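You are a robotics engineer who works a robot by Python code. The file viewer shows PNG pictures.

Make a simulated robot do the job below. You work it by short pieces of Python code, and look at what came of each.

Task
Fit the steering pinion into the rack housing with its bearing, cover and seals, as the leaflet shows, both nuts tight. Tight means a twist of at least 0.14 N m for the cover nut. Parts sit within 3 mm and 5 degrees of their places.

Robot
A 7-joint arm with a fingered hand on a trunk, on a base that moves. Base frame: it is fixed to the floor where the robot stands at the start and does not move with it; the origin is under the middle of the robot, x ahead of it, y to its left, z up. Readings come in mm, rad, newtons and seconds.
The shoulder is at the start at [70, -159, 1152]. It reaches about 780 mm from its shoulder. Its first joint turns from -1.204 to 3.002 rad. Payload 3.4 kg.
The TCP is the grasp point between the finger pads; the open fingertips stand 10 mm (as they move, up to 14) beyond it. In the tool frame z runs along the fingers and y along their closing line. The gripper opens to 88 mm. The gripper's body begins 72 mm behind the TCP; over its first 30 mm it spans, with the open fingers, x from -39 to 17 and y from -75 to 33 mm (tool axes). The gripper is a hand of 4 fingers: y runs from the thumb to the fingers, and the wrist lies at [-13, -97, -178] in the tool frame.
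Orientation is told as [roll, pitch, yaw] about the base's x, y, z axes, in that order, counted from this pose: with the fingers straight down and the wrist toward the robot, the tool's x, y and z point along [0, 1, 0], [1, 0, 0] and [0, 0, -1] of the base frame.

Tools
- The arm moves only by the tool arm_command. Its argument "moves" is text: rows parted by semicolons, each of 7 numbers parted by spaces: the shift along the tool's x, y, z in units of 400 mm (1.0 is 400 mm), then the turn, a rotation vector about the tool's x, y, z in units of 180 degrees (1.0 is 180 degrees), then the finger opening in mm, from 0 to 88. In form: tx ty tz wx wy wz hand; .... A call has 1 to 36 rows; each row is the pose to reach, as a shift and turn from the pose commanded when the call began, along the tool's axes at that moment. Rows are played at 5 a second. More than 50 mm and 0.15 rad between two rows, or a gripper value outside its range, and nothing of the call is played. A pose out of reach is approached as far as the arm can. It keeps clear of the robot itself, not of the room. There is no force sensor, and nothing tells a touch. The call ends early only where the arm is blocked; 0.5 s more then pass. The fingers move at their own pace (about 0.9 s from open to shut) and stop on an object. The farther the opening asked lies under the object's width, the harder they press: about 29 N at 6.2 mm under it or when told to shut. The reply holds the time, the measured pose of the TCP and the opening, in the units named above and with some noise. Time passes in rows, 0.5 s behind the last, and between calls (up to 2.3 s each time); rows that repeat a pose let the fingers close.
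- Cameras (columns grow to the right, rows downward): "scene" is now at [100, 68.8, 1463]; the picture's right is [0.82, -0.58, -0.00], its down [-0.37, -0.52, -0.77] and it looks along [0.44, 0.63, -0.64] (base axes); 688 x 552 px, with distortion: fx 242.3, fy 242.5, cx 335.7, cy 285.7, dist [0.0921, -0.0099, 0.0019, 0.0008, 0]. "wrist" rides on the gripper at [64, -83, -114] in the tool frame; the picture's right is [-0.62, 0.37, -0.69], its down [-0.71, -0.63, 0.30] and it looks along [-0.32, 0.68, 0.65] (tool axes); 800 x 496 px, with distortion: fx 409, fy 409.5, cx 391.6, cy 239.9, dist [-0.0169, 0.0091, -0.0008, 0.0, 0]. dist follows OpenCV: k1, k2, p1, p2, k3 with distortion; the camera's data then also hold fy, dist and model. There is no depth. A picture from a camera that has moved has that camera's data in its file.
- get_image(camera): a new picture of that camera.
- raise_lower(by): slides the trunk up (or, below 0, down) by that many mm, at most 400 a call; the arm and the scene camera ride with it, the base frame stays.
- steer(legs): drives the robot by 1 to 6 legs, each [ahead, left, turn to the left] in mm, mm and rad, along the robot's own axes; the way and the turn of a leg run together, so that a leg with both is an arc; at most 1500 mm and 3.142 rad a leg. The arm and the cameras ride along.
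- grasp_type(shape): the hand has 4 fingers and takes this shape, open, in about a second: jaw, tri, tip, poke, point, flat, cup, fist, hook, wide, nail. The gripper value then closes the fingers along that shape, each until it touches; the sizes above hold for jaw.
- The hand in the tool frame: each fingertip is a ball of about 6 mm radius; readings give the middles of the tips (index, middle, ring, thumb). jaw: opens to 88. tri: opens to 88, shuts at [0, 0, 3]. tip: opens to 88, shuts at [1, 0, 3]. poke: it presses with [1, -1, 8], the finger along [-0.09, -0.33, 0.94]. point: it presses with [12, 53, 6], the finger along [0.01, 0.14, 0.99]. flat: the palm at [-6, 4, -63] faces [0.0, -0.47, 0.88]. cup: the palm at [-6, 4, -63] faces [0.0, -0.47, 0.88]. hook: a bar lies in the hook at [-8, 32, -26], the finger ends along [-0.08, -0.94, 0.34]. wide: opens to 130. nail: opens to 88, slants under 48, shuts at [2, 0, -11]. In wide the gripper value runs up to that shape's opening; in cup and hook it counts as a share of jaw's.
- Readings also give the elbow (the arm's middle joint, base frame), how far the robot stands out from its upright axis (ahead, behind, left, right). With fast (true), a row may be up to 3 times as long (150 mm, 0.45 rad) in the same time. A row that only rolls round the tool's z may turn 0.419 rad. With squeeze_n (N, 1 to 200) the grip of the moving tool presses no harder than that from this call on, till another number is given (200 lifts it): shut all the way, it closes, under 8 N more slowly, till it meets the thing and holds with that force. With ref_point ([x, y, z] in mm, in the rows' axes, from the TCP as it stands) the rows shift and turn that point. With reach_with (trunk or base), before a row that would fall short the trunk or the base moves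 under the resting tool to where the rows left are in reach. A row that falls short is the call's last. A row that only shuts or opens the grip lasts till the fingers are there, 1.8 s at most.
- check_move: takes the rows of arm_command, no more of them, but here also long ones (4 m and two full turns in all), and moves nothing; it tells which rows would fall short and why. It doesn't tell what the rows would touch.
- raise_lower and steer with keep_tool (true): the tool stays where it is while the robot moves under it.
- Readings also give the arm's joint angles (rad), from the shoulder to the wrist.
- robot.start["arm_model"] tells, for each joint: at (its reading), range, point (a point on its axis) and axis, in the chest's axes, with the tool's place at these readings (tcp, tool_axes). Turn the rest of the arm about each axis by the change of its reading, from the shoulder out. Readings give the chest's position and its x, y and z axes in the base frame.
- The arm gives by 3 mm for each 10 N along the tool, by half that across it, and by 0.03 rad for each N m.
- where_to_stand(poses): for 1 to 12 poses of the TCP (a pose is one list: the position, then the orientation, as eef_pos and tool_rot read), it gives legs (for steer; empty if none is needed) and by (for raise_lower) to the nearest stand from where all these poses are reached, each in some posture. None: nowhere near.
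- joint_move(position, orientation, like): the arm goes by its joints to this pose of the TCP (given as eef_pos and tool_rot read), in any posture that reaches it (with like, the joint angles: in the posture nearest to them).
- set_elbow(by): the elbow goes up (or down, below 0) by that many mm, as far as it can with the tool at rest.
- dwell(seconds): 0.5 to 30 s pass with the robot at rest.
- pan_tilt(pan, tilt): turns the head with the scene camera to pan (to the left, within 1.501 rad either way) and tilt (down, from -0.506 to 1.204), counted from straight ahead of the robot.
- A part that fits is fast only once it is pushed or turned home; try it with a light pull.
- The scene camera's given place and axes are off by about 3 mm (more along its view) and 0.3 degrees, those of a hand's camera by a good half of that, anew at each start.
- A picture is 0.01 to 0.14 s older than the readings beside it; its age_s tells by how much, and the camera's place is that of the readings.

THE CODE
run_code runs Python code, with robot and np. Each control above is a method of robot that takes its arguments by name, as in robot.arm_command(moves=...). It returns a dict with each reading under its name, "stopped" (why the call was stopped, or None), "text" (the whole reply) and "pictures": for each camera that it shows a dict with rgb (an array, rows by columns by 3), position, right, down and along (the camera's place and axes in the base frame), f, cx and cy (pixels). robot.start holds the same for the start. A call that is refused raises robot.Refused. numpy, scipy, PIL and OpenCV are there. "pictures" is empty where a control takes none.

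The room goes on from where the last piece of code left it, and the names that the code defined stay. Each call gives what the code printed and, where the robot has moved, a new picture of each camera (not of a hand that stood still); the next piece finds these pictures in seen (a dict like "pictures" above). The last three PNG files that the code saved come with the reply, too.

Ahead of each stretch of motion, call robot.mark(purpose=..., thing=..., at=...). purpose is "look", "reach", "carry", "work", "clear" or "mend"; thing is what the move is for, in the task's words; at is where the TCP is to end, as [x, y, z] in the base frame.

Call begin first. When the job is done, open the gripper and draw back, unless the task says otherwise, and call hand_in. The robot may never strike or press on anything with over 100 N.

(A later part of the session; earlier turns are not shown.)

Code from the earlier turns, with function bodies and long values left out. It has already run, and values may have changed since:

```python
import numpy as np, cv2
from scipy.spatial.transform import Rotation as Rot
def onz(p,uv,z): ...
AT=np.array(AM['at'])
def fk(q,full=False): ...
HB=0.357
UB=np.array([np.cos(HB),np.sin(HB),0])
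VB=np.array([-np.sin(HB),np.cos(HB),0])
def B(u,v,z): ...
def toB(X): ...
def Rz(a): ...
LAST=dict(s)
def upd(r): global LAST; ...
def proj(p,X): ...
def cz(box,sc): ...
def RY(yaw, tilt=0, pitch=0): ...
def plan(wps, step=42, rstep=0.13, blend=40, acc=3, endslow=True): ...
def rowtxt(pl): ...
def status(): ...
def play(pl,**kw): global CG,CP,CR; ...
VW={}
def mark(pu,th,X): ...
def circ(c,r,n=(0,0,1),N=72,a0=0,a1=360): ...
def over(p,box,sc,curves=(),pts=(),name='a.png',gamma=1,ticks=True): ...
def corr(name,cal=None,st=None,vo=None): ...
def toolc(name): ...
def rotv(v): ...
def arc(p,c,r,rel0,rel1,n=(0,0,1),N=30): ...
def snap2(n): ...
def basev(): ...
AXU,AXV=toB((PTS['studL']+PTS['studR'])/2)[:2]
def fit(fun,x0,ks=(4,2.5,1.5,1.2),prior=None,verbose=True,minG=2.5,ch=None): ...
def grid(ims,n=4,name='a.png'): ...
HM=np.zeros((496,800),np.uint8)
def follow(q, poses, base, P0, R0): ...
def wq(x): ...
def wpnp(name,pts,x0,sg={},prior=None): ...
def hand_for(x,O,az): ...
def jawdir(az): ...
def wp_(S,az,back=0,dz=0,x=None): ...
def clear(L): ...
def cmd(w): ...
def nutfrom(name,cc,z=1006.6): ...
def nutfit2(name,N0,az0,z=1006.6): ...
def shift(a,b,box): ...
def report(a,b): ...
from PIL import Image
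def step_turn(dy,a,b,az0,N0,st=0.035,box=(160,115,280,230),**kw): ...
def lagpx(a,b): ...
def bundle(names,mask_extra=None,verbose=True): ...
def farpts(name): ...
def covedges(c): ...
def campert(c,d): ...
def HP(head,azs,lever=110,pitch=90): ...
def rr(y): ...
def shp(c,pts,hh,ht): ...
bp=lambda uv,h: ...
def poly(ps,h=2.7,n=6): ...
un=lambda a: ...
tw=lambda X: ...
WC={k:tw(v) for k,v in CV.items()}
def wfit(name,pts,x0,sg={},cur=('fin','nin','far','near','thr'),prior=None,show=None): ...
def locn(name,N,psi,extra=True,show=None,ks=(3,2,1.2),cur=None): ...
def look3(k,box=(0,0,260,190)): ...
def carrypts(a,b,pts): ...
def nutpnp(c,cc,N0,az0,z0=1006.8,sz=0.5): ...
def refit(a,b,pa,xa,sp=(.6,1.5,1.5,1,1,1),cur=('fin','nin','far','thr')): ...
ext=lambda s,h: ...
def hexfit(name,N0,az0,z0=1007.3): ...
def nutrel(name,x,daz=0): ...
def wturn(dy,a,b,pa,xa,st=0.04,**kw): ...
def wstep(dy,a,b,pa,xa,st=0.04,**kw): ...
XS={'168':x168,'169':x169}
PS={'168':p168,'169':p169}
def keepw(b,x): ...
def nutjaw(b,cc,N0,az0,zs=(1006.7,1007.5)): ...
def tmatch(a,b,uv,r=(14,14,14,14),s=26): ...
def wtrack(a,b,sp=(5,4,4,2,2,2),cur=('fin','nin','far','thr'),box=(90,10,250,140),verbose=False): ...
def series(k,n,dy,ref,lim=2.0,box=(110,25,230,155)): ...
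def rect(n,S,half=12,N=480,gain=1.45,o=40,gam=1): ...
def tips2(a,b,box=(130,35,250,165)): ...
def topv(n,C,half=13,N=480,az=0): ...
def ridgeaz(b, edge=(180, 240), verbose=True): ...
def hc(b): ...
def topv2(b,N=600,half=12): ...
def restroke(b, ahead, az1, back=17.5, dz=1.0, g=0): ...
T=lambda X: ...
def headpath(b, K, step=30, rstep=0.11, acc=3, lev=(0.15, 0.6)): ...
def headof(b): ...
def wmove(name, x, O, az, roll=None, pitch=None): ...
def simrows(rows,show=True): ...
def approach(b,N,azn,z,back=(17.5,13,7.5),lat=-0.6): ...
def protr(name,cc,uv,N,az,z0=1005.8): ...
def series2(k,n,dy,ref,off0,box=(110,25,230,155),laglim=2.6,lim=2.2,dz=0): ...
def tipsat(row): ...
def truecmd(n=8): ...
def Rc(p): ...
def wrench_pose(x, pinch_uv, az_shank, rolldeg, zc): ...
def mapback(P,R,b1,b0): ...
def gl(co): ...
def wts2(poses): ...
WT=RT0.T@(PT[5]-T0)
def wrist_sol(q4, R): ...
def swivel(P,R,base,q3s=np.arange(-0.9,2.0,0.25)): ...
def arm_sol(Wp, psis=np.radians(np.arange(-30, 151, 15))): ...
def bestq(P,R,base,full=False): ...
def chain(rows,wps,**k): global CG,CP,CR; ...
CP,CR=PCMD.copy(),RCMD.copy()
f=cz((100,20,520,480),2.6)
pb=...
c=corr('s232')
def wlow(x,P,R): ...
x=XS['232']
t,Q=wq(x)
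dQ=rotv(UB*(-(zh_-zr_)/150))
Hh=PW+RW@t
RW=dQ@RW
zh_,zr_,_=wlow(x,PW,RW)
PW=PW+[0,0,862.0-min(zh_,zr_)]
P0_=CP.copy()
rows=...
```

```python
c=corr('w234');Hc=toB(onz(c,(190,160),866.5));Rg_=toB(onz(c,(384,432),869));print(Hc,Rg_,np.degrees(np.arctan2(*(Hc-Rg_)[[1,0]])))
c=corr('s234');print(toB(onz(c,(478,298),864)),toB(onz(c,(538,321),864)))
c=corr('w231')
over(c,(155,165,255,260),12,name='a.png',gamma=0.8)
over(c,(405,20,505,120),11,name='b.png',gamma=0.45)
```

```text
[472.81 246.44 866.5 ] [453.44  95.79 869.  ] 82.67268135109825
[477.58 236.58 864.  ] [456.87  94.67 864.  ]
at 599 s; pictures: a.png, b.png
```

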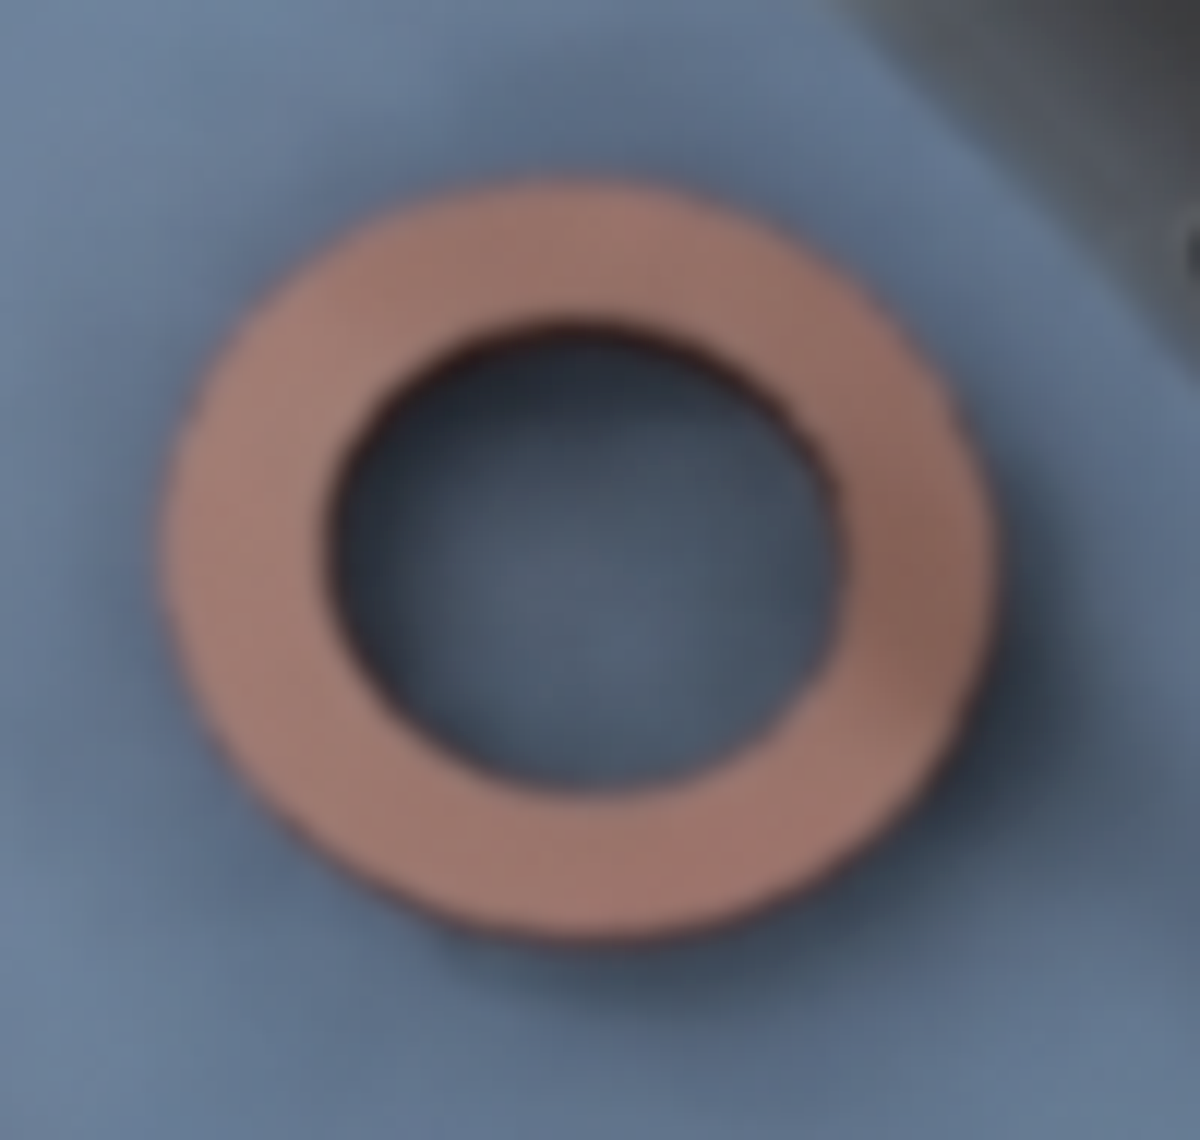

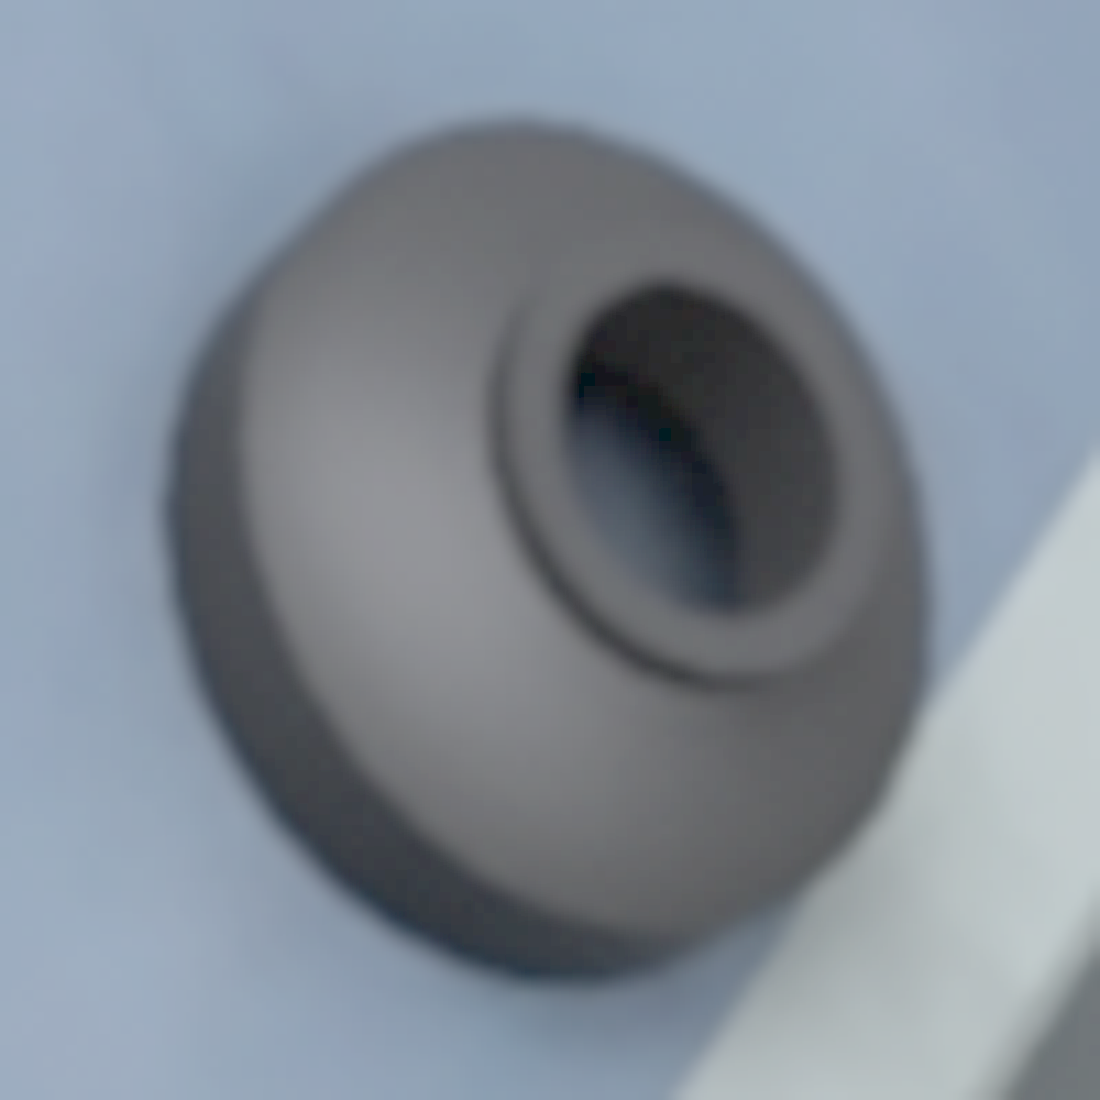

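```python
c=corr('w231');X0=toB(onz(c,(203.3,211.3),868));print(X0)
xs=fit(lambda y:[(c,circ(B(y[0],y[1],868),y[2],N=60),0),(c,circ(B(y[0],y[1],868),y[3],N=60),0)],[X0[0],X0[1],16.5,10.3],ks=(3,1.5,1),ch=(1,0,-1))
f=cz((405,20,505,120),11);Xb=toB(onz(c,f(700,447),884));print(Xb)
def bootc(c,y): 
    u,v,z0,z1,z2,r0,r1,r2=y
    return [(c,arc(c,B(u,v,z0),r0,-70,70),0),(c,arc(c,B(u,v,z1),r0,-70,70),0),(c,arc(c,B(u,v,z1),r0,100,260),0),(c,circ(B(u,v,z2),r2,N=50),0),(c,arc(c,B(u,v,z2),r1,-60,60),0)]
xb=fit(lambda y:bootc(c,y),[Xb[0],Xb[1],861,871,884,26,14,10.5],ks=(4,2.5,1.5,1),prior=lambda y:(y[2]-861)*3,minG=1.0)
over(c,(405,20,505,120),11,[a[1] for a in bootc(c,xb)],name='b.png',gamma=0.45)
n1=[k_ for k_ in VW if k_[0]=='s'][:6];print(n1)
grid([over(corr(k_),tuple(int(a) for a in np.r_[proj(corr(k_),B(475,170,862))[0]-[55,40],proj(corr(k_),B(475,170,862))[0]-[55,40]+[110,80]].round()),6,pts=[B(*Hc),B(*Rg_)],name=None) for k_ in (n1[1],'s234')],2)
```

```text
[139.23 110.78 868.  ]
fit [139.4, 110.63, 16.17, 9.91] n [(60, 60), (60, 60)] med 0.13 sd [0.03, 0.03, 0.03, 0.03]
[313.6   45.58 884.  ]
fit [316.08, 44.87, 861.0, 871.13, 881.34, 25.5, 15.8, 10.15] n [(30, 30), (26, 30), (27, 30), (50, 50), (23, 30)] med 0.11 sd [0.16, 0.06, 0.13, 0.19, 0.19, 0.06, 0.13, 0.05]
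['s1', 's2', 's3', 's4', 's0', 's6']
at 599 s; pictures: b.png, a.png
```

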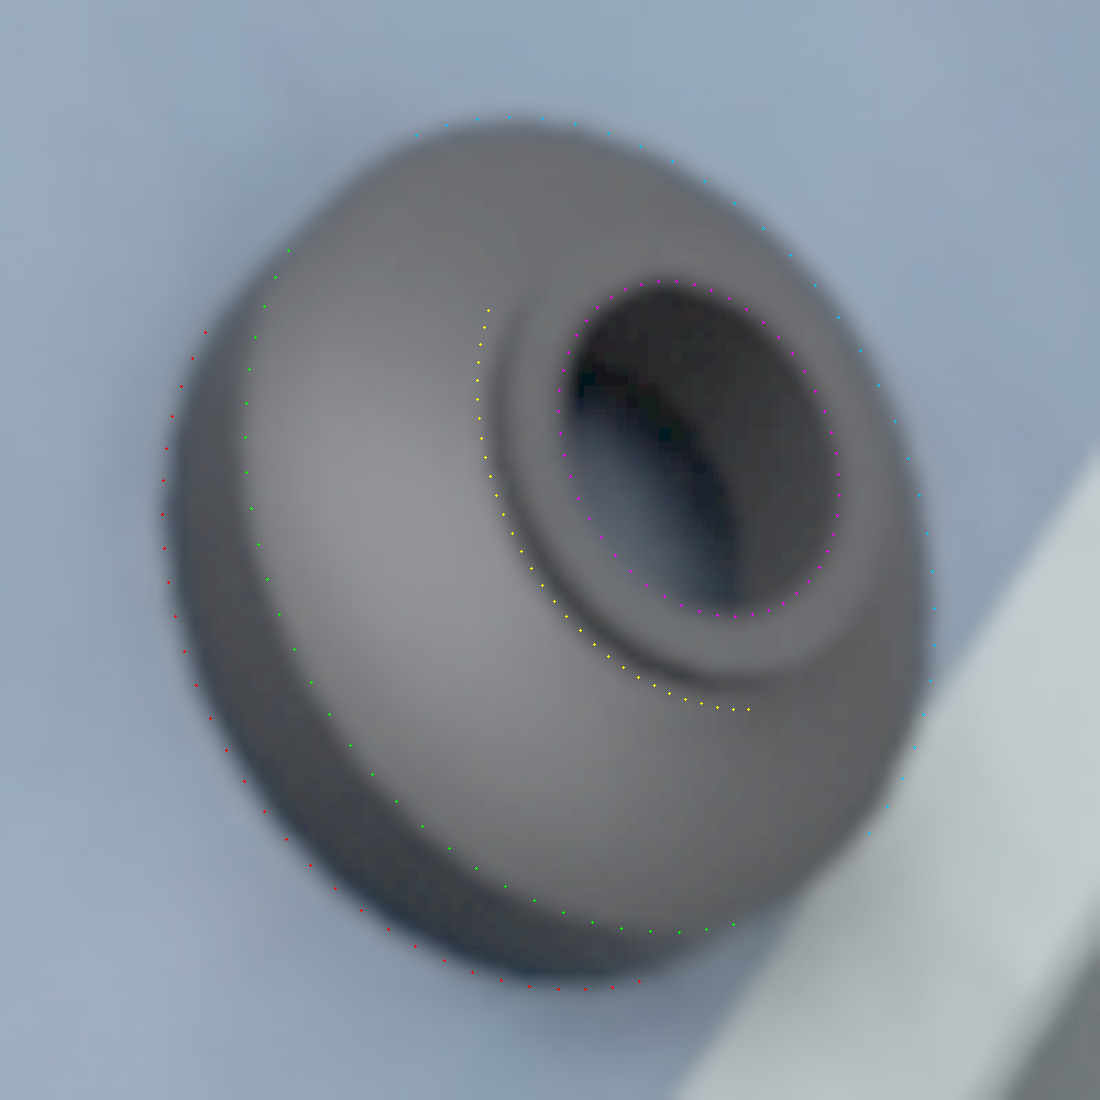

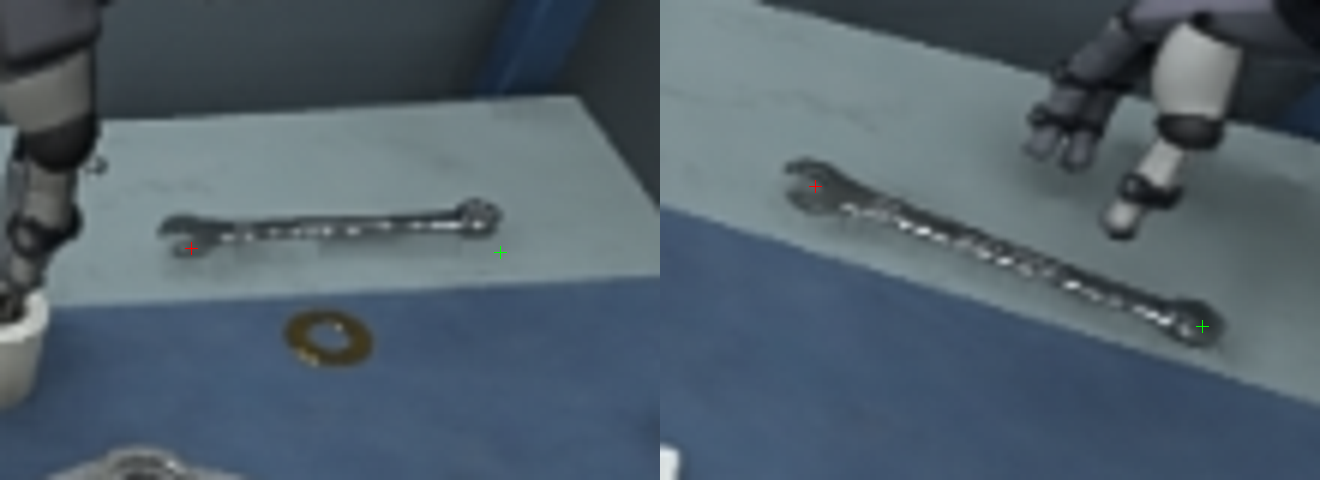

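```python
LA=B(232,0,865);LE=B(383,0,1126)-LA;LE/=np.linalg.norm(LE);LN=np.cross(VB,LE)
def leafview(name,v0,v1,s0,s1,sc):
    c=corr(name);vs=np.arange(v0,v1,-1/sc);ss=np.arange(s1,s0,-1/sc);X=LA+vs[None,:,None]*VB+ss[:,None,None]*LE
    uv=proj(c,X.reshape(-1,3)).reshape(len(ss),len(vs),2).astype(np.float32);return cv2.remap(c['rgb'],uv[...,0],uv[...,1],cv2.INTER_CUBIC)
def bestview(v,s,half=35):
    out=[]
    for n_ in VW:
        if n_[0]!='w': continue
        c=corr(n_);X=np.array([LA+(v+a)*VB+(s+b_)*LE for a in(-half,half) for b_ in(-half,half)])
        if ((X-c['position'])@c['along']).min()<20: continue
        uv=proj(c,X)
        if uv.min()<0 or uv[:,0].max()>799 or uv[:,1].max()>495: continue
        if HM[uv[:,1].astype(int),uv[:,0].astype(int)].any(): continue
        J=np.c_[uv[1]-uv[0],uv[2]-uv[0]]/(2*half);out.append((np.linalg.svd(J)[1][-1].round(2),n_))
    return sorted(out)[::-1][:5]
Image.fromarray(leafview('s232',860,430,0,305,2.6)).save('a.png')
for v_,s_ in ((570,135),(490,135),(810,50),(730,50)): print(v_,s_,bestview(v_,s_))
```

```text
570 135 [(np.float64(1.42), 'w104'), (np.float64(1.4), 'w94'), (np.float64(1.4), 'w70'), (np.float64(1.4), 'w109'), (np.float64(1.39), 'w110')]
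490 135 [(np.float64(1.32), 'w2'), (np.float64(1.26), 'w77'), (np.float64(1.17), 'w103'), (np.float64(1.08), 'w25'), (np.float64(1.07), 'w29')]
810 50 [(np.float64(1.22), 'w1'), (np.float64(1.17), 'w50'), (np.float64(1.14), 'w49'), (np.float64(1.14), 'w14'), (np.float64(1.13), 'w13')]
730 50 [(np.float64(1.45), 'w25'), (np.float64(1.41), 'w172'), (np.float64(1.4), 'w173'), (np.float64(1.39), 'w80'), (np.float64(1.39), 'w201')]
at 599 s; pictures: a.png
```

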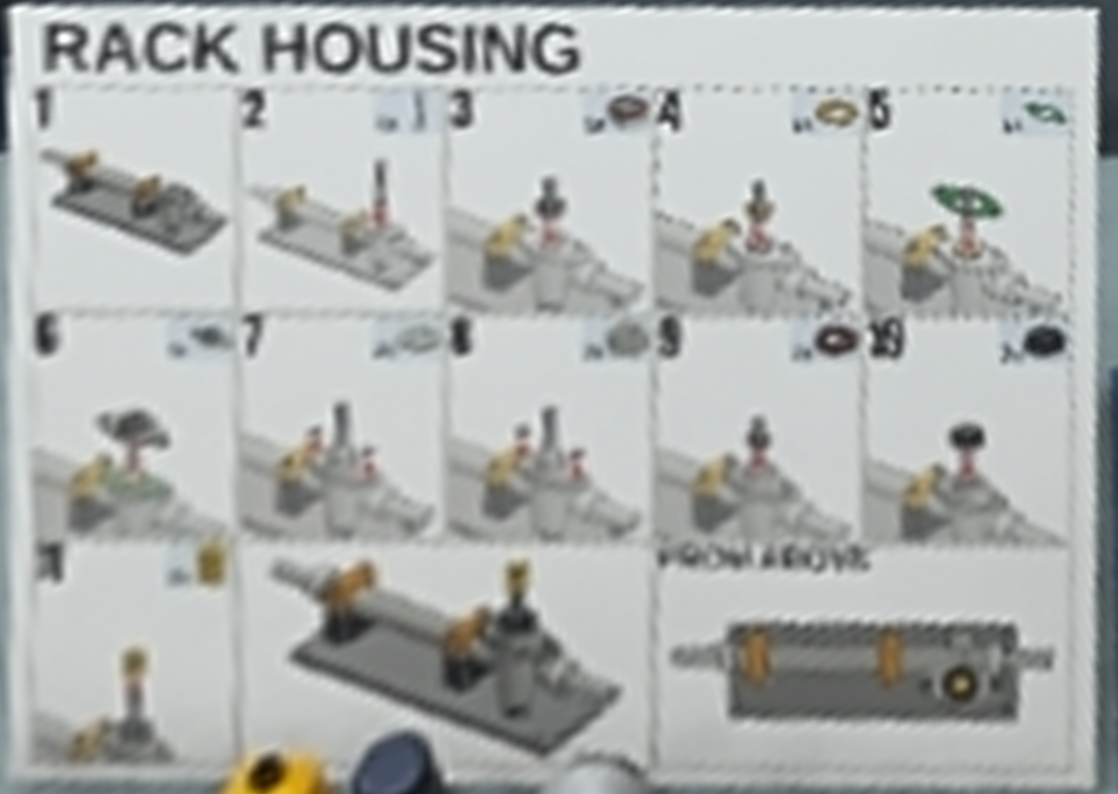

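```python
ims=[leafview('w104',612,524,92,188,7),leafview('w2',532,444,92,188,7),leafview('w1',852,764,4,100,7),leafview('w25',705,617,4,100,7)]
grid(ims,2)
```

```text
at 599 s; pictures: a.png
```

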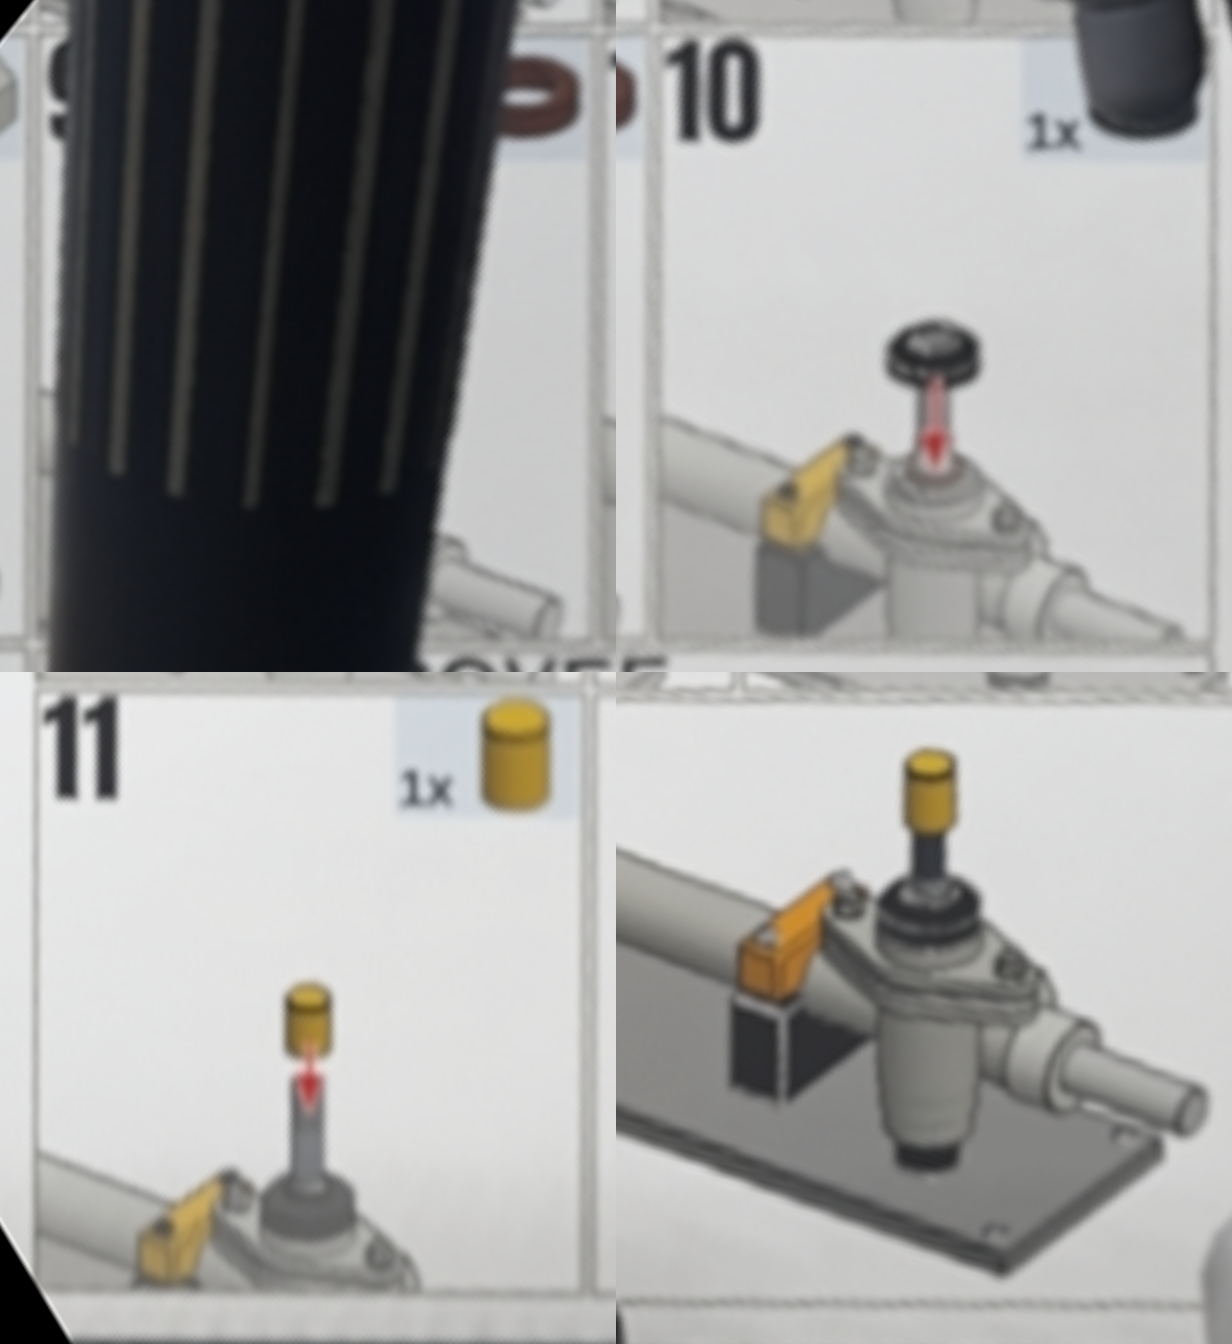

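```python
def views(X,r=25):
    out=[]
    for n_ in VW:
        if n_[0]!='w': continue
        c=corr(n_);dv=X-c['position']
        if dv@c['along']<30: continue
        uv=proj(c,X)[0];pr=r*409/np.linalg.norm(dv)
        if uv.min()<pr or uv[0]>799-pr or uv[1]>495-pr or HM[int(uv[1]),int(uv[0])]: continue
        out.append((round(np.linalg.norm(dv)),round(np.degrees(np.arcsin(-dv[2]/np.linalg.norm(dv)))),n_))
    return sorted(out)
vs=views(B(140,110.8,865));print(vs[:12]);print(views(B(178.7,434.2,880))[:12])
def cr(n_,X,hw,px=440,**k):
    c=corr(n_);uv=proj(c,X)[0];h_=int(hw*409/np.linalg.norm(X-c['position']))+1;u0,v0=int(uv[0])-h_,int(uv[1])-h_
    return np.array(Image.fromarray(over(c,(u0,v0,u0+2*h_,v0+2*h_),px/(2*h_),name=None,**k)).resize((px,px)))
grid([cr(a[2],B(140,110.8,865),30) for a in vs[:6]],3)
```

```text
[(232, 83, 'w231'), (507, 61, 'w0'), (553, 29, 'w151'), (555, 29, 'w152'), (557, 28, 'w153'), (557, 28, 'w154'), (608, 26, 'w25'), (613, 25, 'w26'), (613, 26, 'w29'), (614, 26, 'w28'), (619, 26, 'w27'), (694, 21, 'w120')]
[(179, 43, 'w43'), (180, 43, 'w44'), (209, 51, 'w42'), (213, 51, 'w45'), (300, 57, 'w144'), (301, 57, 'w143'), (305, 55, 'w145'), (307, 54, 'w148'), (307, 54, 'w149'), (307, 55, 'w146'), (308, 54, 'w147'), (309, 54, 'w150')]
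at 599 s; pictures: a.png
```

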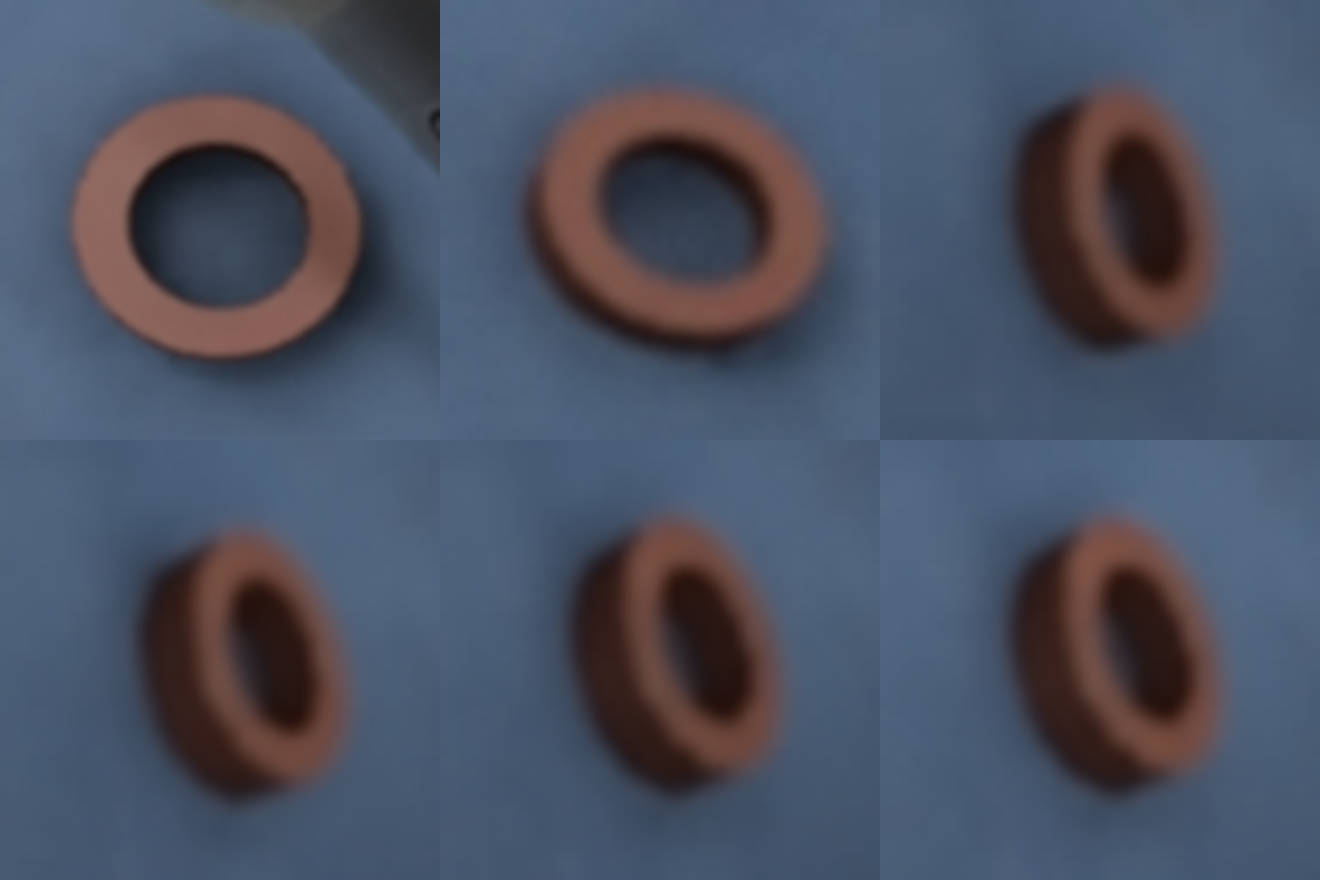

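```python
bs=basev();print(bs)
def allq(P,R,base,sg=-1,psis=np.radians([0,30,60,90])):
    Qb=Rz(base[3]);p=Qb.T@(toB(P)-base[:3]);Rr=Qb.T@Rz(-HB)@R
    return ' '.join('%d:%s'%(round(ps),np.round(np.r_[qa,y],1).tolist()) for ps,qa in arm_sol(p+Rr@WT,psis) for y in wrist_sol(qa,Rr) if y[1]*sg>0)
for nm,X,ys,tl in (('seal',(140,110.8,864),(15,45,60),28),('boot',(316,45,864),(0,30),28),('axis',(118.7,608.7,1012),(60,75,90),28),('axis hi',(118.7,608.7,1120),(60,75,90),28),('cap',(178.7,434.2,885),(60,90),0),('cap on',(118.7,608.7,1105),(60,90),0)):
    for yw in ys: print(nm,yw,allq(B(*X),RY(yw,tl),bs))
```

```text
[-190.5   399.78 1156.1     0.45]
seal 15 0:[3.2, 0.9, -1.6, 2.0, 1.0, -0.9, -2.2] 30:[0.8, 2.3, 1.2, 2.0, 0.3, -0.6, -1.7] 60:[1.3, 2.5, 1.1, 2.0, -0.6, -0.6, -0.9] 90:[1.8, 2.7, 1.1, 2.0, -1.2, -1.0, -0.6]
seal 45 0:[3.0, 1.0, -1.4, 1.8, 0.6, -1.0, -2.2] 30:[0.6, 2.1, 1.4, 1.8, 0.0, -0.9, -1.7] 60:[1.3, 2.3, 1.2, 1.8, -0.6, -1.0, -1.2] 90:[1.8, 2.4, 1.1, 1.8, -1.0, -1.3, -0.9]
seal 60 0:[2.8, 1.0, -1.2, 1.7, 0.5, -1.1, -2.2] 30:[0.5, 2.1, 1.6, 1.7, -0.1, -1.0, -1.7] 60:[1.3, 2.2, 1.2, 1.7, -0.6, -1.2, -1.3] 90:[1.9, 2.3, 1.1, 1.7, -1.0, -1.5, -1.1]
boot 0 0:[2.7, 1.1, -1.1, 1.5, 1.2, -0.9, -1.7] 30:[3.3, 1.2, -1.3, 1.5, 0.7, -0.6, -1.5] 60:[1.3, 2.0, 1.2, 1.5, -0.4, -0.6, -0.7] 90:[2.0, 2.2, 1.0, 1.5, -1.1, -0.8, -0.3]
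boot 30 0:[2.3, 1.2, -0.7, 1.1, 0.8, -1.2, -1.6] 30:[3.0, 1.4, -1.0, 1.1, 0.2, -1.1, -1.4] 60:[1.5, 1.7, 1.1, 1.1, -0.4, -1.1, -1.1] 90:[2.3, 1.9, 0.7, 1.1, -0.9, -1.3, -0.9]
axis 60 0:[2.8, -0.1, 0.3, 2.3, 1.7, -0.6, -1.7] 30:[2.6, 0.4, 0.5, 2.3, 1.6, -0.1, -1.8] 60:[2.3, 0.7, 0.9, 2.3, -1.7, -0.4, 1.2] 90:[1.6, 0.9, 1.6, 2.3, -1.8, -0.8, 1.1]
axis 75 0:[2.7, -0.1, 0.2, 2.2, 1.4, -0.7, -1.6] 30:[2.6, 0.3, 0.5, 2.2, 0.7, -0.3, -1.2] 60:[2.2, 0.7, 0.9, 2.2, -0.9, -0.4, 0.2] 90:[1.6, 0.9, 1.6, 2.2, -1.4, -0.8, 0.6]
axis 90 0:[2.6, -0.1, 0.2, 2.0, 1.1, -0.9, -1.6] 30:[2.5, 0.3, 0.5, 2.0, 0.5, -0.6, -1.1] 60:[2.2, 0.7, 0.9, 2.0, -0.5, -0.6, -0.3] 90:[1.6, 0.8, 1.6, 2.0, -1.1, -0.9, 0.1]
axis hi 60 0:[3.1, -0.0, 0.3, 2.2, 1.1, -0.6, -1.0] 30:[2.9, 0.4, 0.5, 2.2, 0.2, -0.3, -0.2] 60:[2.5, 0.8, 1.0, 2.2, -1.0, -0.6, 0.8] 90:[1.8, 0.9, 1.7, 2.2, -1.4, -1.0, 1.0]
axis hi 75 0:[3.0, -0.0, 0.2, 2.1, 1.0, -0.9, -1.1] 30:[2.8, 0.4, 0.5, 2.1, 0.4, -0.6, -0.6] 60:[2.5, 0.7, 1.0, 2.1, -0.6, -0.6, 0.2] 90:[1.8, 0.8, 1.7, 2.1, -1.2, -1.0, 0.6]
axis hi 90 0:[2.9, -0.1, 0.2, 1.9, 0.9, -1.1, -1.2] 30:[2.7, 0.3, 0.5, 1.9, 0.4, -0.8, -0.8] 60:[2.4, 0.7, 1.0, 1.9, -0.4, -0.8, -0.2] 90:[1.8, 0.8, 1.7, 1.9, -0.9, -1.1, 0.2]
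cap 60 0:[2.5, 0.1, -0.1, 2.5, 2.4, -0.7, 3.1] 30:[2.5, 0.6, -0.0, 2.5, 2.9, -0.5, 2.3] 60:[2.5, 1.1, 0.2, 2.5, -2.6, -0.5, 1.2] 90:[0.5, 1.5, 2.3, 2.5, -2.3, -0.9, 0.6]
cap 90 0:[2.5, 0.2, -0.2, 2.4, 1.7, -0.6, -3.0] 30:[2.5, 0.7, -0.0, 2.4, 1.4, -0.2, -2.9] 60:[2.5, 1.1, 0.2, 2.4, -1.5, -0.3, -0.3] 90:[0.5, 1.4, 2.3, 2.4, -1.7, -0.8, -0.3]
cap on 60 0:[3.2, 0.0, 0.6, 2.3, 0.0, -0.3, -0.1] 30:[2.8, 0.4, 0.8, 2.3, -1.1, -0.6, 1.0] 60:[2.4, 0.6, 1.3, 2.3, -1.5, -1.0, 1.1] 90:[1.8, 0.6, 1.9, 2.3, -1.7, -1.5, 1.1]
cap on 90 0:[3.1, -0.0, 0.4, 2.2, 0.8, -0.6, -1.3] 30:[2.8, 0.4, 0.7, 2.2, -0.3, -0.4, -0.4] 60:[2.4, 0.7, 1.2, 2.2, -1.1, -0.7, 0.2] 90:[1.8, 0.7, 1.8, 2.2, -1.5, -1.2, 0.4]
at 599 s; pictures: none, as the robot has not moved
```

```python
def seqrows(ys,ya,yb,yc,tl=28):
    Rs_,Ra_,Rb_,Rc_=RY(ys,tl),RY(ya,tl),RY(yb,tl),RY(yc,0);Rm_=RY((ys+ya)/2,tl);Rn_=RY((yb+ya)/2,tl)
    return [(B(400,150,950),RY(ys/3,tl/3,15),50),(B(140,110.8,925),Rs_,50),(B(140,110.8,864),Rs_,50),(B(140,130,940),Rs_,0),(B(150,380,1090),Rm_,0),(B(118.7,608.7,1125),Ra_,0),(B(118.7,608.7,1014),Ra_,0),(B(135,560,1110),Ra_,60),(B(220,300,1020),Rn_,70),(B(316,45,930),Rb_,70),(B(316,45,866),Rb_,70),(B(310,60,940),Rb_,0),(B(200,380,1090),Rn_,0),(B(118.7,608.7,1125),Ra_,0),(B(118.7,608.7,1014),Ra_,0),(B(140,540,1100),Ra_,60),(B(178.7,434.2,960),Rc_,50),(B(178.7,434.2,885),Rc_,50),(B(170,470,1050),Rc_,0),(B(118.7,608.7,1140),Rc_,0),(B(118.7,608.7,1090),Rc_,0)]
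for a in ((45,85,30,90),(60,90,30,110),(30,75,15,90)):
    print(a,robot.check_move(moves=rowtxt(seqrows(*a)))['text'].split('\nfingertips')[0])
```

```text
(45, 85, 30, 90) would fall short: row 5, 6, 7, 8, 9, 14, 15, 16, 17, 19, 20, 21 (row 5: the arm would meet the robot's body; short by 6.0 mm and 0.0 rad; another posture of the arm reaches the last pose; with reach_with the robot looks for a place from which the rows are in reach)
(60, 90, 30, 110) would fall short: row 6, 7, 8, 9, 14, 15 (row 6: the arm would meet the robot's body; short by 210.0 mm and 0.244 rad; another posture of the arm reaches the last pose; with reach_with the robot looks for a place from which the rows are in reach)
(30, 75, 15, 90) would fall short: row 5, 6, 7, 8, 9, 14, 15, 16, 17, 19, 20, 21 (row 5: the arm would meet the robot's body; short by 25.0 mm and 0.035 rad; another posture of the arm reaches the last pose; with reach_with the robot looks for a place from which the rows are in reach)
at 599 s; pictures: scene, wrist
```

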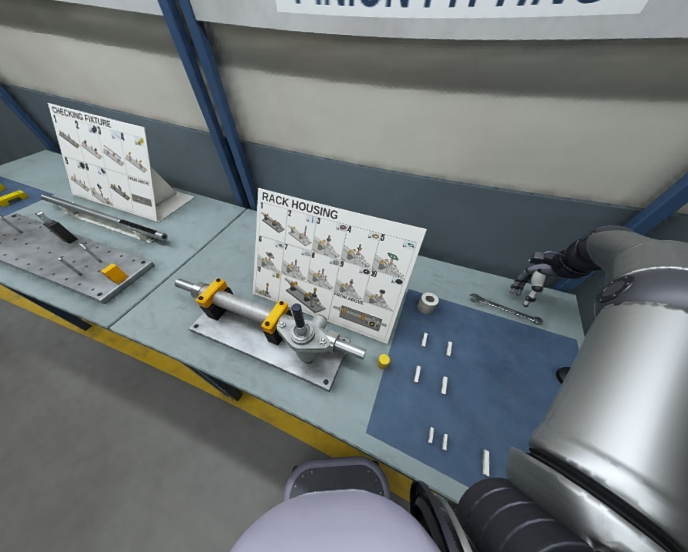

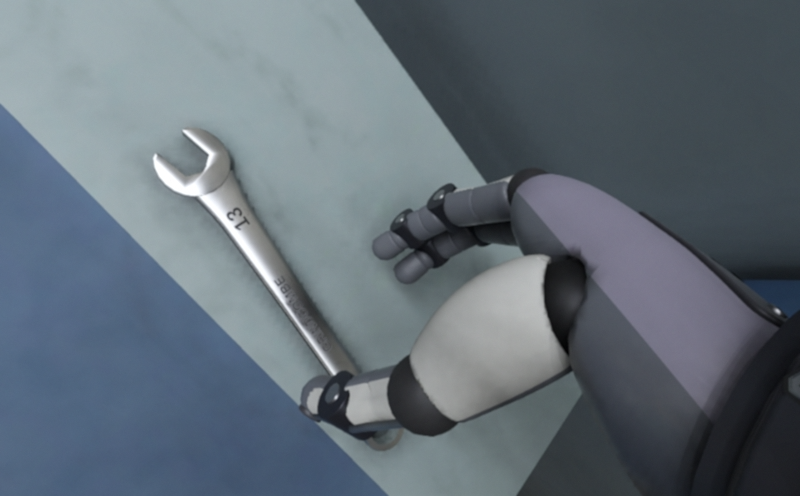

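```python
print(toB(LAST['elbow']),LAST['joint angles'])
Qb=Rz(bs[3]);p=Qb.T@(toB(CP)-bs[:3]);Rr=Qb.T@Rz(-HB)@CR
for ps,qa in arm_sol(p+Rr@WT,np.radians([0,15,30,45,60,75,90])):
    print(round(ps),(Qb@fk([*qa,0,0,0],True)[2][3]+bs[:3]).round(0),[np.round(np.r_[qa,y],2).tolist() for y in wrist_sol(qa,Rr)][1])
def simpath(q,wps,base,step=40):
    # minimal-norm continuation with elbow angle printed
    P0,R0=CP,CR;S=fk(AT,True)[2][1]
    for P,R,g in wps:
        q,o=follow(q,[(P,R)],base,P0,R0);P0,R0=P,R;Pp=fk(q,True)[2];n=Pp[5]-S;n/=np.linalg.norm(n);up=np.array([0,0,1.])-n*n[2];up/=np.linalg.norm(up);e=Pp[3]-S
        print(toB(P).round(0),o,np.round(q,2),'psi %.0f'%np.degrees(np.arctan2(e@np.cross(n,up),e@up)))
for ps,qa in arm_sol(p+Rr@WT,np.radians([45,60,75]))[1:2]:
    simpath(np.r_[qa,wrist_sol(qa,Rr)[1]],seqrows(45,85,30,90),bs)
```

```text
[ 200.64  198.28 1217.4 ] [2.018, 0.754, -0.183, 0.785, 0.045, -0.942, -0.4]
0 [ 204.  207. 1216.] [1.99, 0.71, -0.28, 0.78, 0.19, -0.95, -0.45]
15 [ 197.  187. 1214.] [2.01, 0.81, -0.06, 0.78, -0.12, -0.95, -0.34]
30 [ 191.  168. 1205.] [2.0, 0.91, 0.19, 0.78, -0.43, -0.97, -0.22]
45 [ 185.  152. 1192.] [1.95, 1.0, 0.48, 0.78, -0.72, -1.03, -0.13]
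60 [ 180.  140. 1176.] [1.82, 1.08, 0.83, 0.78, -1.0, -1.1, -0.05]
75 [ 176.  133. 1156.] [1.63, 1.13, 1.25, 0.78, -1.26, -1.19, -0.01]
90 [ 173.  131. 1135.] [1.39, 1.14, 1.71, 0.78, -1.51, -1.28, 0.01]
[400. 150. 950.] ['0.62(j1)'] [ 2.35  1.64  0.8   1.45 -1.47 -1.19  0.02] psi 92
[140. 111. 925.] ['0.03(j2)'] [ 2.06  2.54  1.28  1.91 -1.16 -1.6  -0.69] psi 109
[140. 111. 864.] ['0.03(j2)'] [ 2.07  2.54  1.1   1.82 -1.21 -1.48 -0.83] psi 104
[140. 130. 940.] ['0.03(j2)'] [ 2.03  2.54  1.31  1.99 -1.14 -1.57 -0.62] psi 109
[ 150.  380. 1090.] ['0.03(j2)'] [ 2.91  1.91  0.74  2.36 -1.06 -1.46  0.25] psi 119
[ 119.  609. 1125.] ['0.05(j1)'] [ 2.72  0.44  0.61  1.98  0.22 -0.71 -0.64] psi 36
[ 119.  609. 1014.] ['0.32(j1)'] [ 2.44  0.45  0.59  2.07  0.21 -0.44 -0.85] psi 39
[ 135.  560. 1110.] ['0.19(j1)'] [ 2.78  0.55  0.47  2.07  0.17 -0.75 -0.73] psi 39
[ 220.  300. 1020.] ['0.01(j1)'] [ 2.96  2.27  0.74  2.12 -1.35 -1.77 -0.02] psi 137
[316.  45. 930.] ['0.01(j1)'] [ 2.96  2.19  1.01  1.16 -1.68 -1.8  -0.63] psi 144
[316.  45. 866.] ['0.01(j1)'] [ 2.96  2.24  0.92  1.06 -1.69 -1.68 -0.77] psi 141
[310.  60. 940.] ['0.01(j1)'] [ 2.96  2.24  1.04  1.28 -1.69 -1.83 -0.55] psi 147
[ 200.  380. 1090.] ['0.00(j1)'] [ 2.96  1.85  0.64  2.24 -1.13 -1.39  0.25] psi 116
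[ 119.  609. 1125.] ['0.00(j1)'] [ 2.95 -0.11  0.19  1.98  1.02 -1.05 -1.24] psi -4
[ 119.  609. 1014.] ['0.05(j2)'] [ 2.71 -0.35  0.08  2.07  1.4  -1.07 -1.67] psi -16
[ 140.  540. 1100.] ['0.05(j2)'] [ 2.92 -0.35 -0.16  2.1   1.2  -1.37 -1.58] psi -22
[179. 434. 960.] ['0.06(j2)'] [ 2.63 -0.32 -0.4   2.42  1.55 -1.07 -2.66] psi -26
[179. 434. 885.] ['0.09(j2)'] [ 2.32 -0.3  -0.39  2.36  1.81 -1.1  -2.91] psi -30
[ 170.  470. 1050.] ['X5'] [ 2.97 -0.4  -0.29  2.37  1.32 -1.12 -2.23] psi -26
[ 119.  609. 1140.] ['X61'] [ 2.97  0.32  0.64  2.1  -0.03 -0.54 -0.58] psi 24
[ 119.  609. 1090.] ['0.00(j1)'] [ 2.96  0.17  0.53  2.18  0.4  -0.39 -1.01] psi 15
at 599 s; pictures: none, as the robot has not moved
```

```python
mark('reach','seal',CP)
r=upd(robot.set_elbow(by=-35));status();print(toB(LAST['elbow']))
for a in ((45,85,30,90),(60,90,30,110),(30,75,15,90),(45,100,30,100)):
    print(a,robot.check_move(moves=rowtxt(seqrows(*a)))['text'].split('\nfingertips')[0])
```

```text
t 600.8 tcp [477.18 157.36 911.  ] meas-cmd [ 0.1  -0.02 -0.9 ] rot [0.0022, 0.001, 0.0015] w 54.4 q [1.936, 1.035, 0.579, 0.791, -0.824, -1.052, -0.093] chest z 1153.7
[ 180.99  149.58 1186.9 ]
(45, 85, 30, 90) every row is in reach
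(60, 90, 30, 110) every row is in reach
(30, 75, 15, 90) every row is in reach
(45, 100, 30, 100) every row is in reach
at 601 s; pictures: scene, wrist
```

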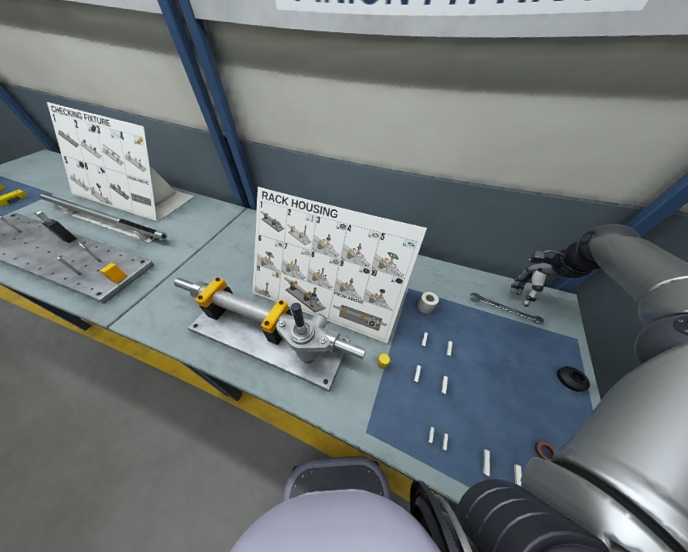

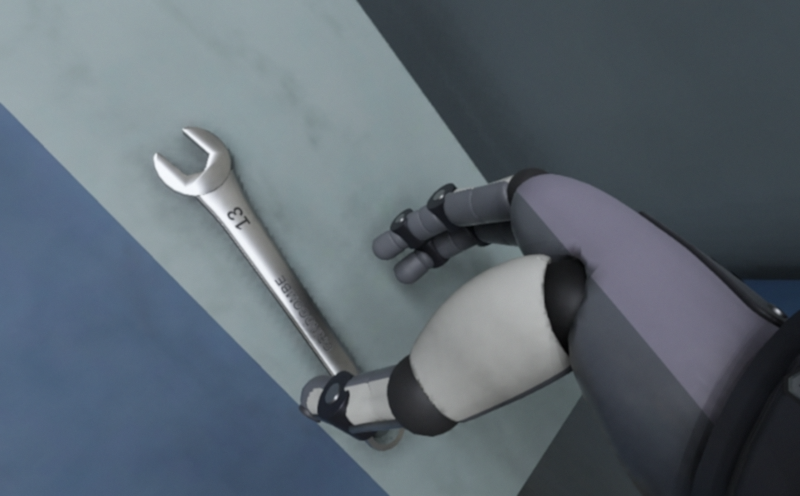

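```python
XSEAL=B(140,110.7,868);RS=RY(45,28);GT=np.array([0.5,0,3.0])
PG=B(140,110.7,867)-RS@GT
wp=[(B(440,150,945),RY(8,5,19),54),(B(200,120,940),RY(38,24,3),54),(PG+[0,0,40],RS,54)]
rows=plan(wp,blend=[30,50],step=40);print(len(rows),robot.check_move(moves=rowtxt(rows))['text'].split('\nfingertips')[0])
mark('reach','seal',PG);r=play(rows);print(toB(LAST['elbow']))
upd(robot.grasp_type(shape='tip'));CG=88;print(LAST['fingertips']);snap2('235');status()
```

```text
11 every row is in reach
t 603.6 tcp [139.52 108.8  910.5 ] meas-cmd [-1.79 -0.59  1.09] rot [0.0043, -0.0049, -0.0004] w 54.7 q [1.99, 2.519, 1.243, 1.887, -1.129, -1.525, -0.759] chest z 1156.1
[-149.3   40.1 1062.9]
[[0.4, 48.9, 2.0], [-7.5, -3.4, -34.7], [-20.4, -6.4, -47.1], [0.6, -50.6, 1.1]]
t 604.5 tcp [139.3  109.63 910.4 ] meas-cmd [-2.01  0.24  0.99] rot [0.0025, -0.0041, -0.0004] w 81.2 q [1.988, 2.522, 1.246, 1.89, -1.129, -1.525, -0.756] chest z 1156.2
at 610 s; pictures: scene, wrist
```

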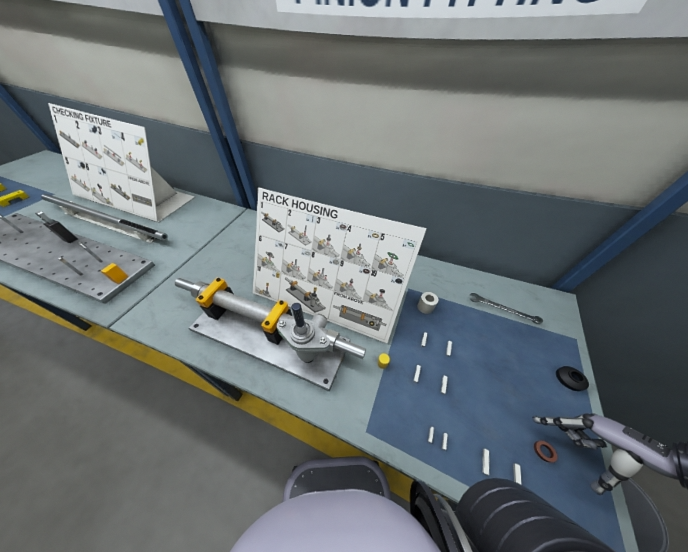

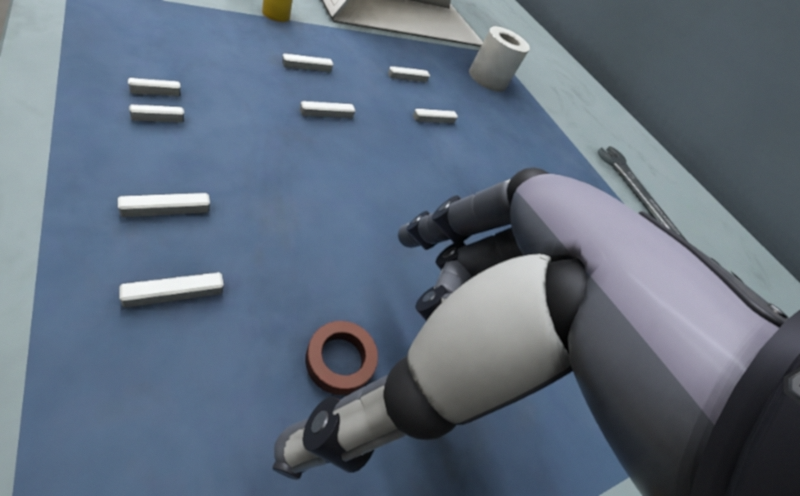

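```python
c=corr('w235');X0=toB(onz(c,(342.5,355),868));print(X0)
def sealc(c,y,n=(0,0,1),arcs=((0,360),(0,360)),h=None):
    X=B(*y[:3]);out=[(c,arc(c,X,y[3],*arcs[0],n=n,N=60),0),(c,arc(c,X,y[4],*arcs[1],n=n,N=60),0)]
    return out
RCH=(1,-0.3,-0.7)
ya=fit(lambda y:sealc(c,[y[0],y[1],868,y[2],y[3]],arcs=((90,330),(0,360))),[X0[0],X0[1],16.3,10.2],ks=(3,1.5,1))
c0=corr('w231');yb=fit(lambda y:sealc(c0,[y[0],y[1],868,y[2],y[3]]),[139.4,110.6,16.3,10.2],ks=(3,1.5,1))
yh=fit(lambda y:[(c,arc(c,B(ya[0],ya[1],y[0]),ya[3],130,230),0),(c,arc(c,B(ya[0],ya[1],y[0]),ya[2],-80,-20),0)],[861],ks=(3,1.5,1))
over(c,(290,305,400,405),11,[a[1] for a in sealc(c,[*ya[:2],868,*ya[2:]])]+[circ(B(ya[0],ya[1],yh[0]),ya[3]),circ(B(ya[0],ya[1],yh[0]),ya[2])],gamma=0.7)
print(toB(toolc('w235')[0]),toB(CP),toB(truecmd()[0]))
```

```text
[141.4  111.01 868.  ]
fit [142.16, 111.98, 16.01, 10.23] n [(60, 60), (60, 60)] med 0.12 sd [0.03, 0.03, 0.03, 0.03]
fit [139.54, 110.71, 15.93, 10.23] n [(60, 60), (60, 60)] med 0.11 sd [0.03, 0.03, 0.03, 0.03]
fit [860.13] n [(30, 30), (28, 30)] med 0.12 sd [0.08]
fit rms 1.21
[140.36 109.43 910.49] [141.31 109.39 909.41] [141.87 108.85 910.11]
at 614 s; pictures: scene, wrist, a.png
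```

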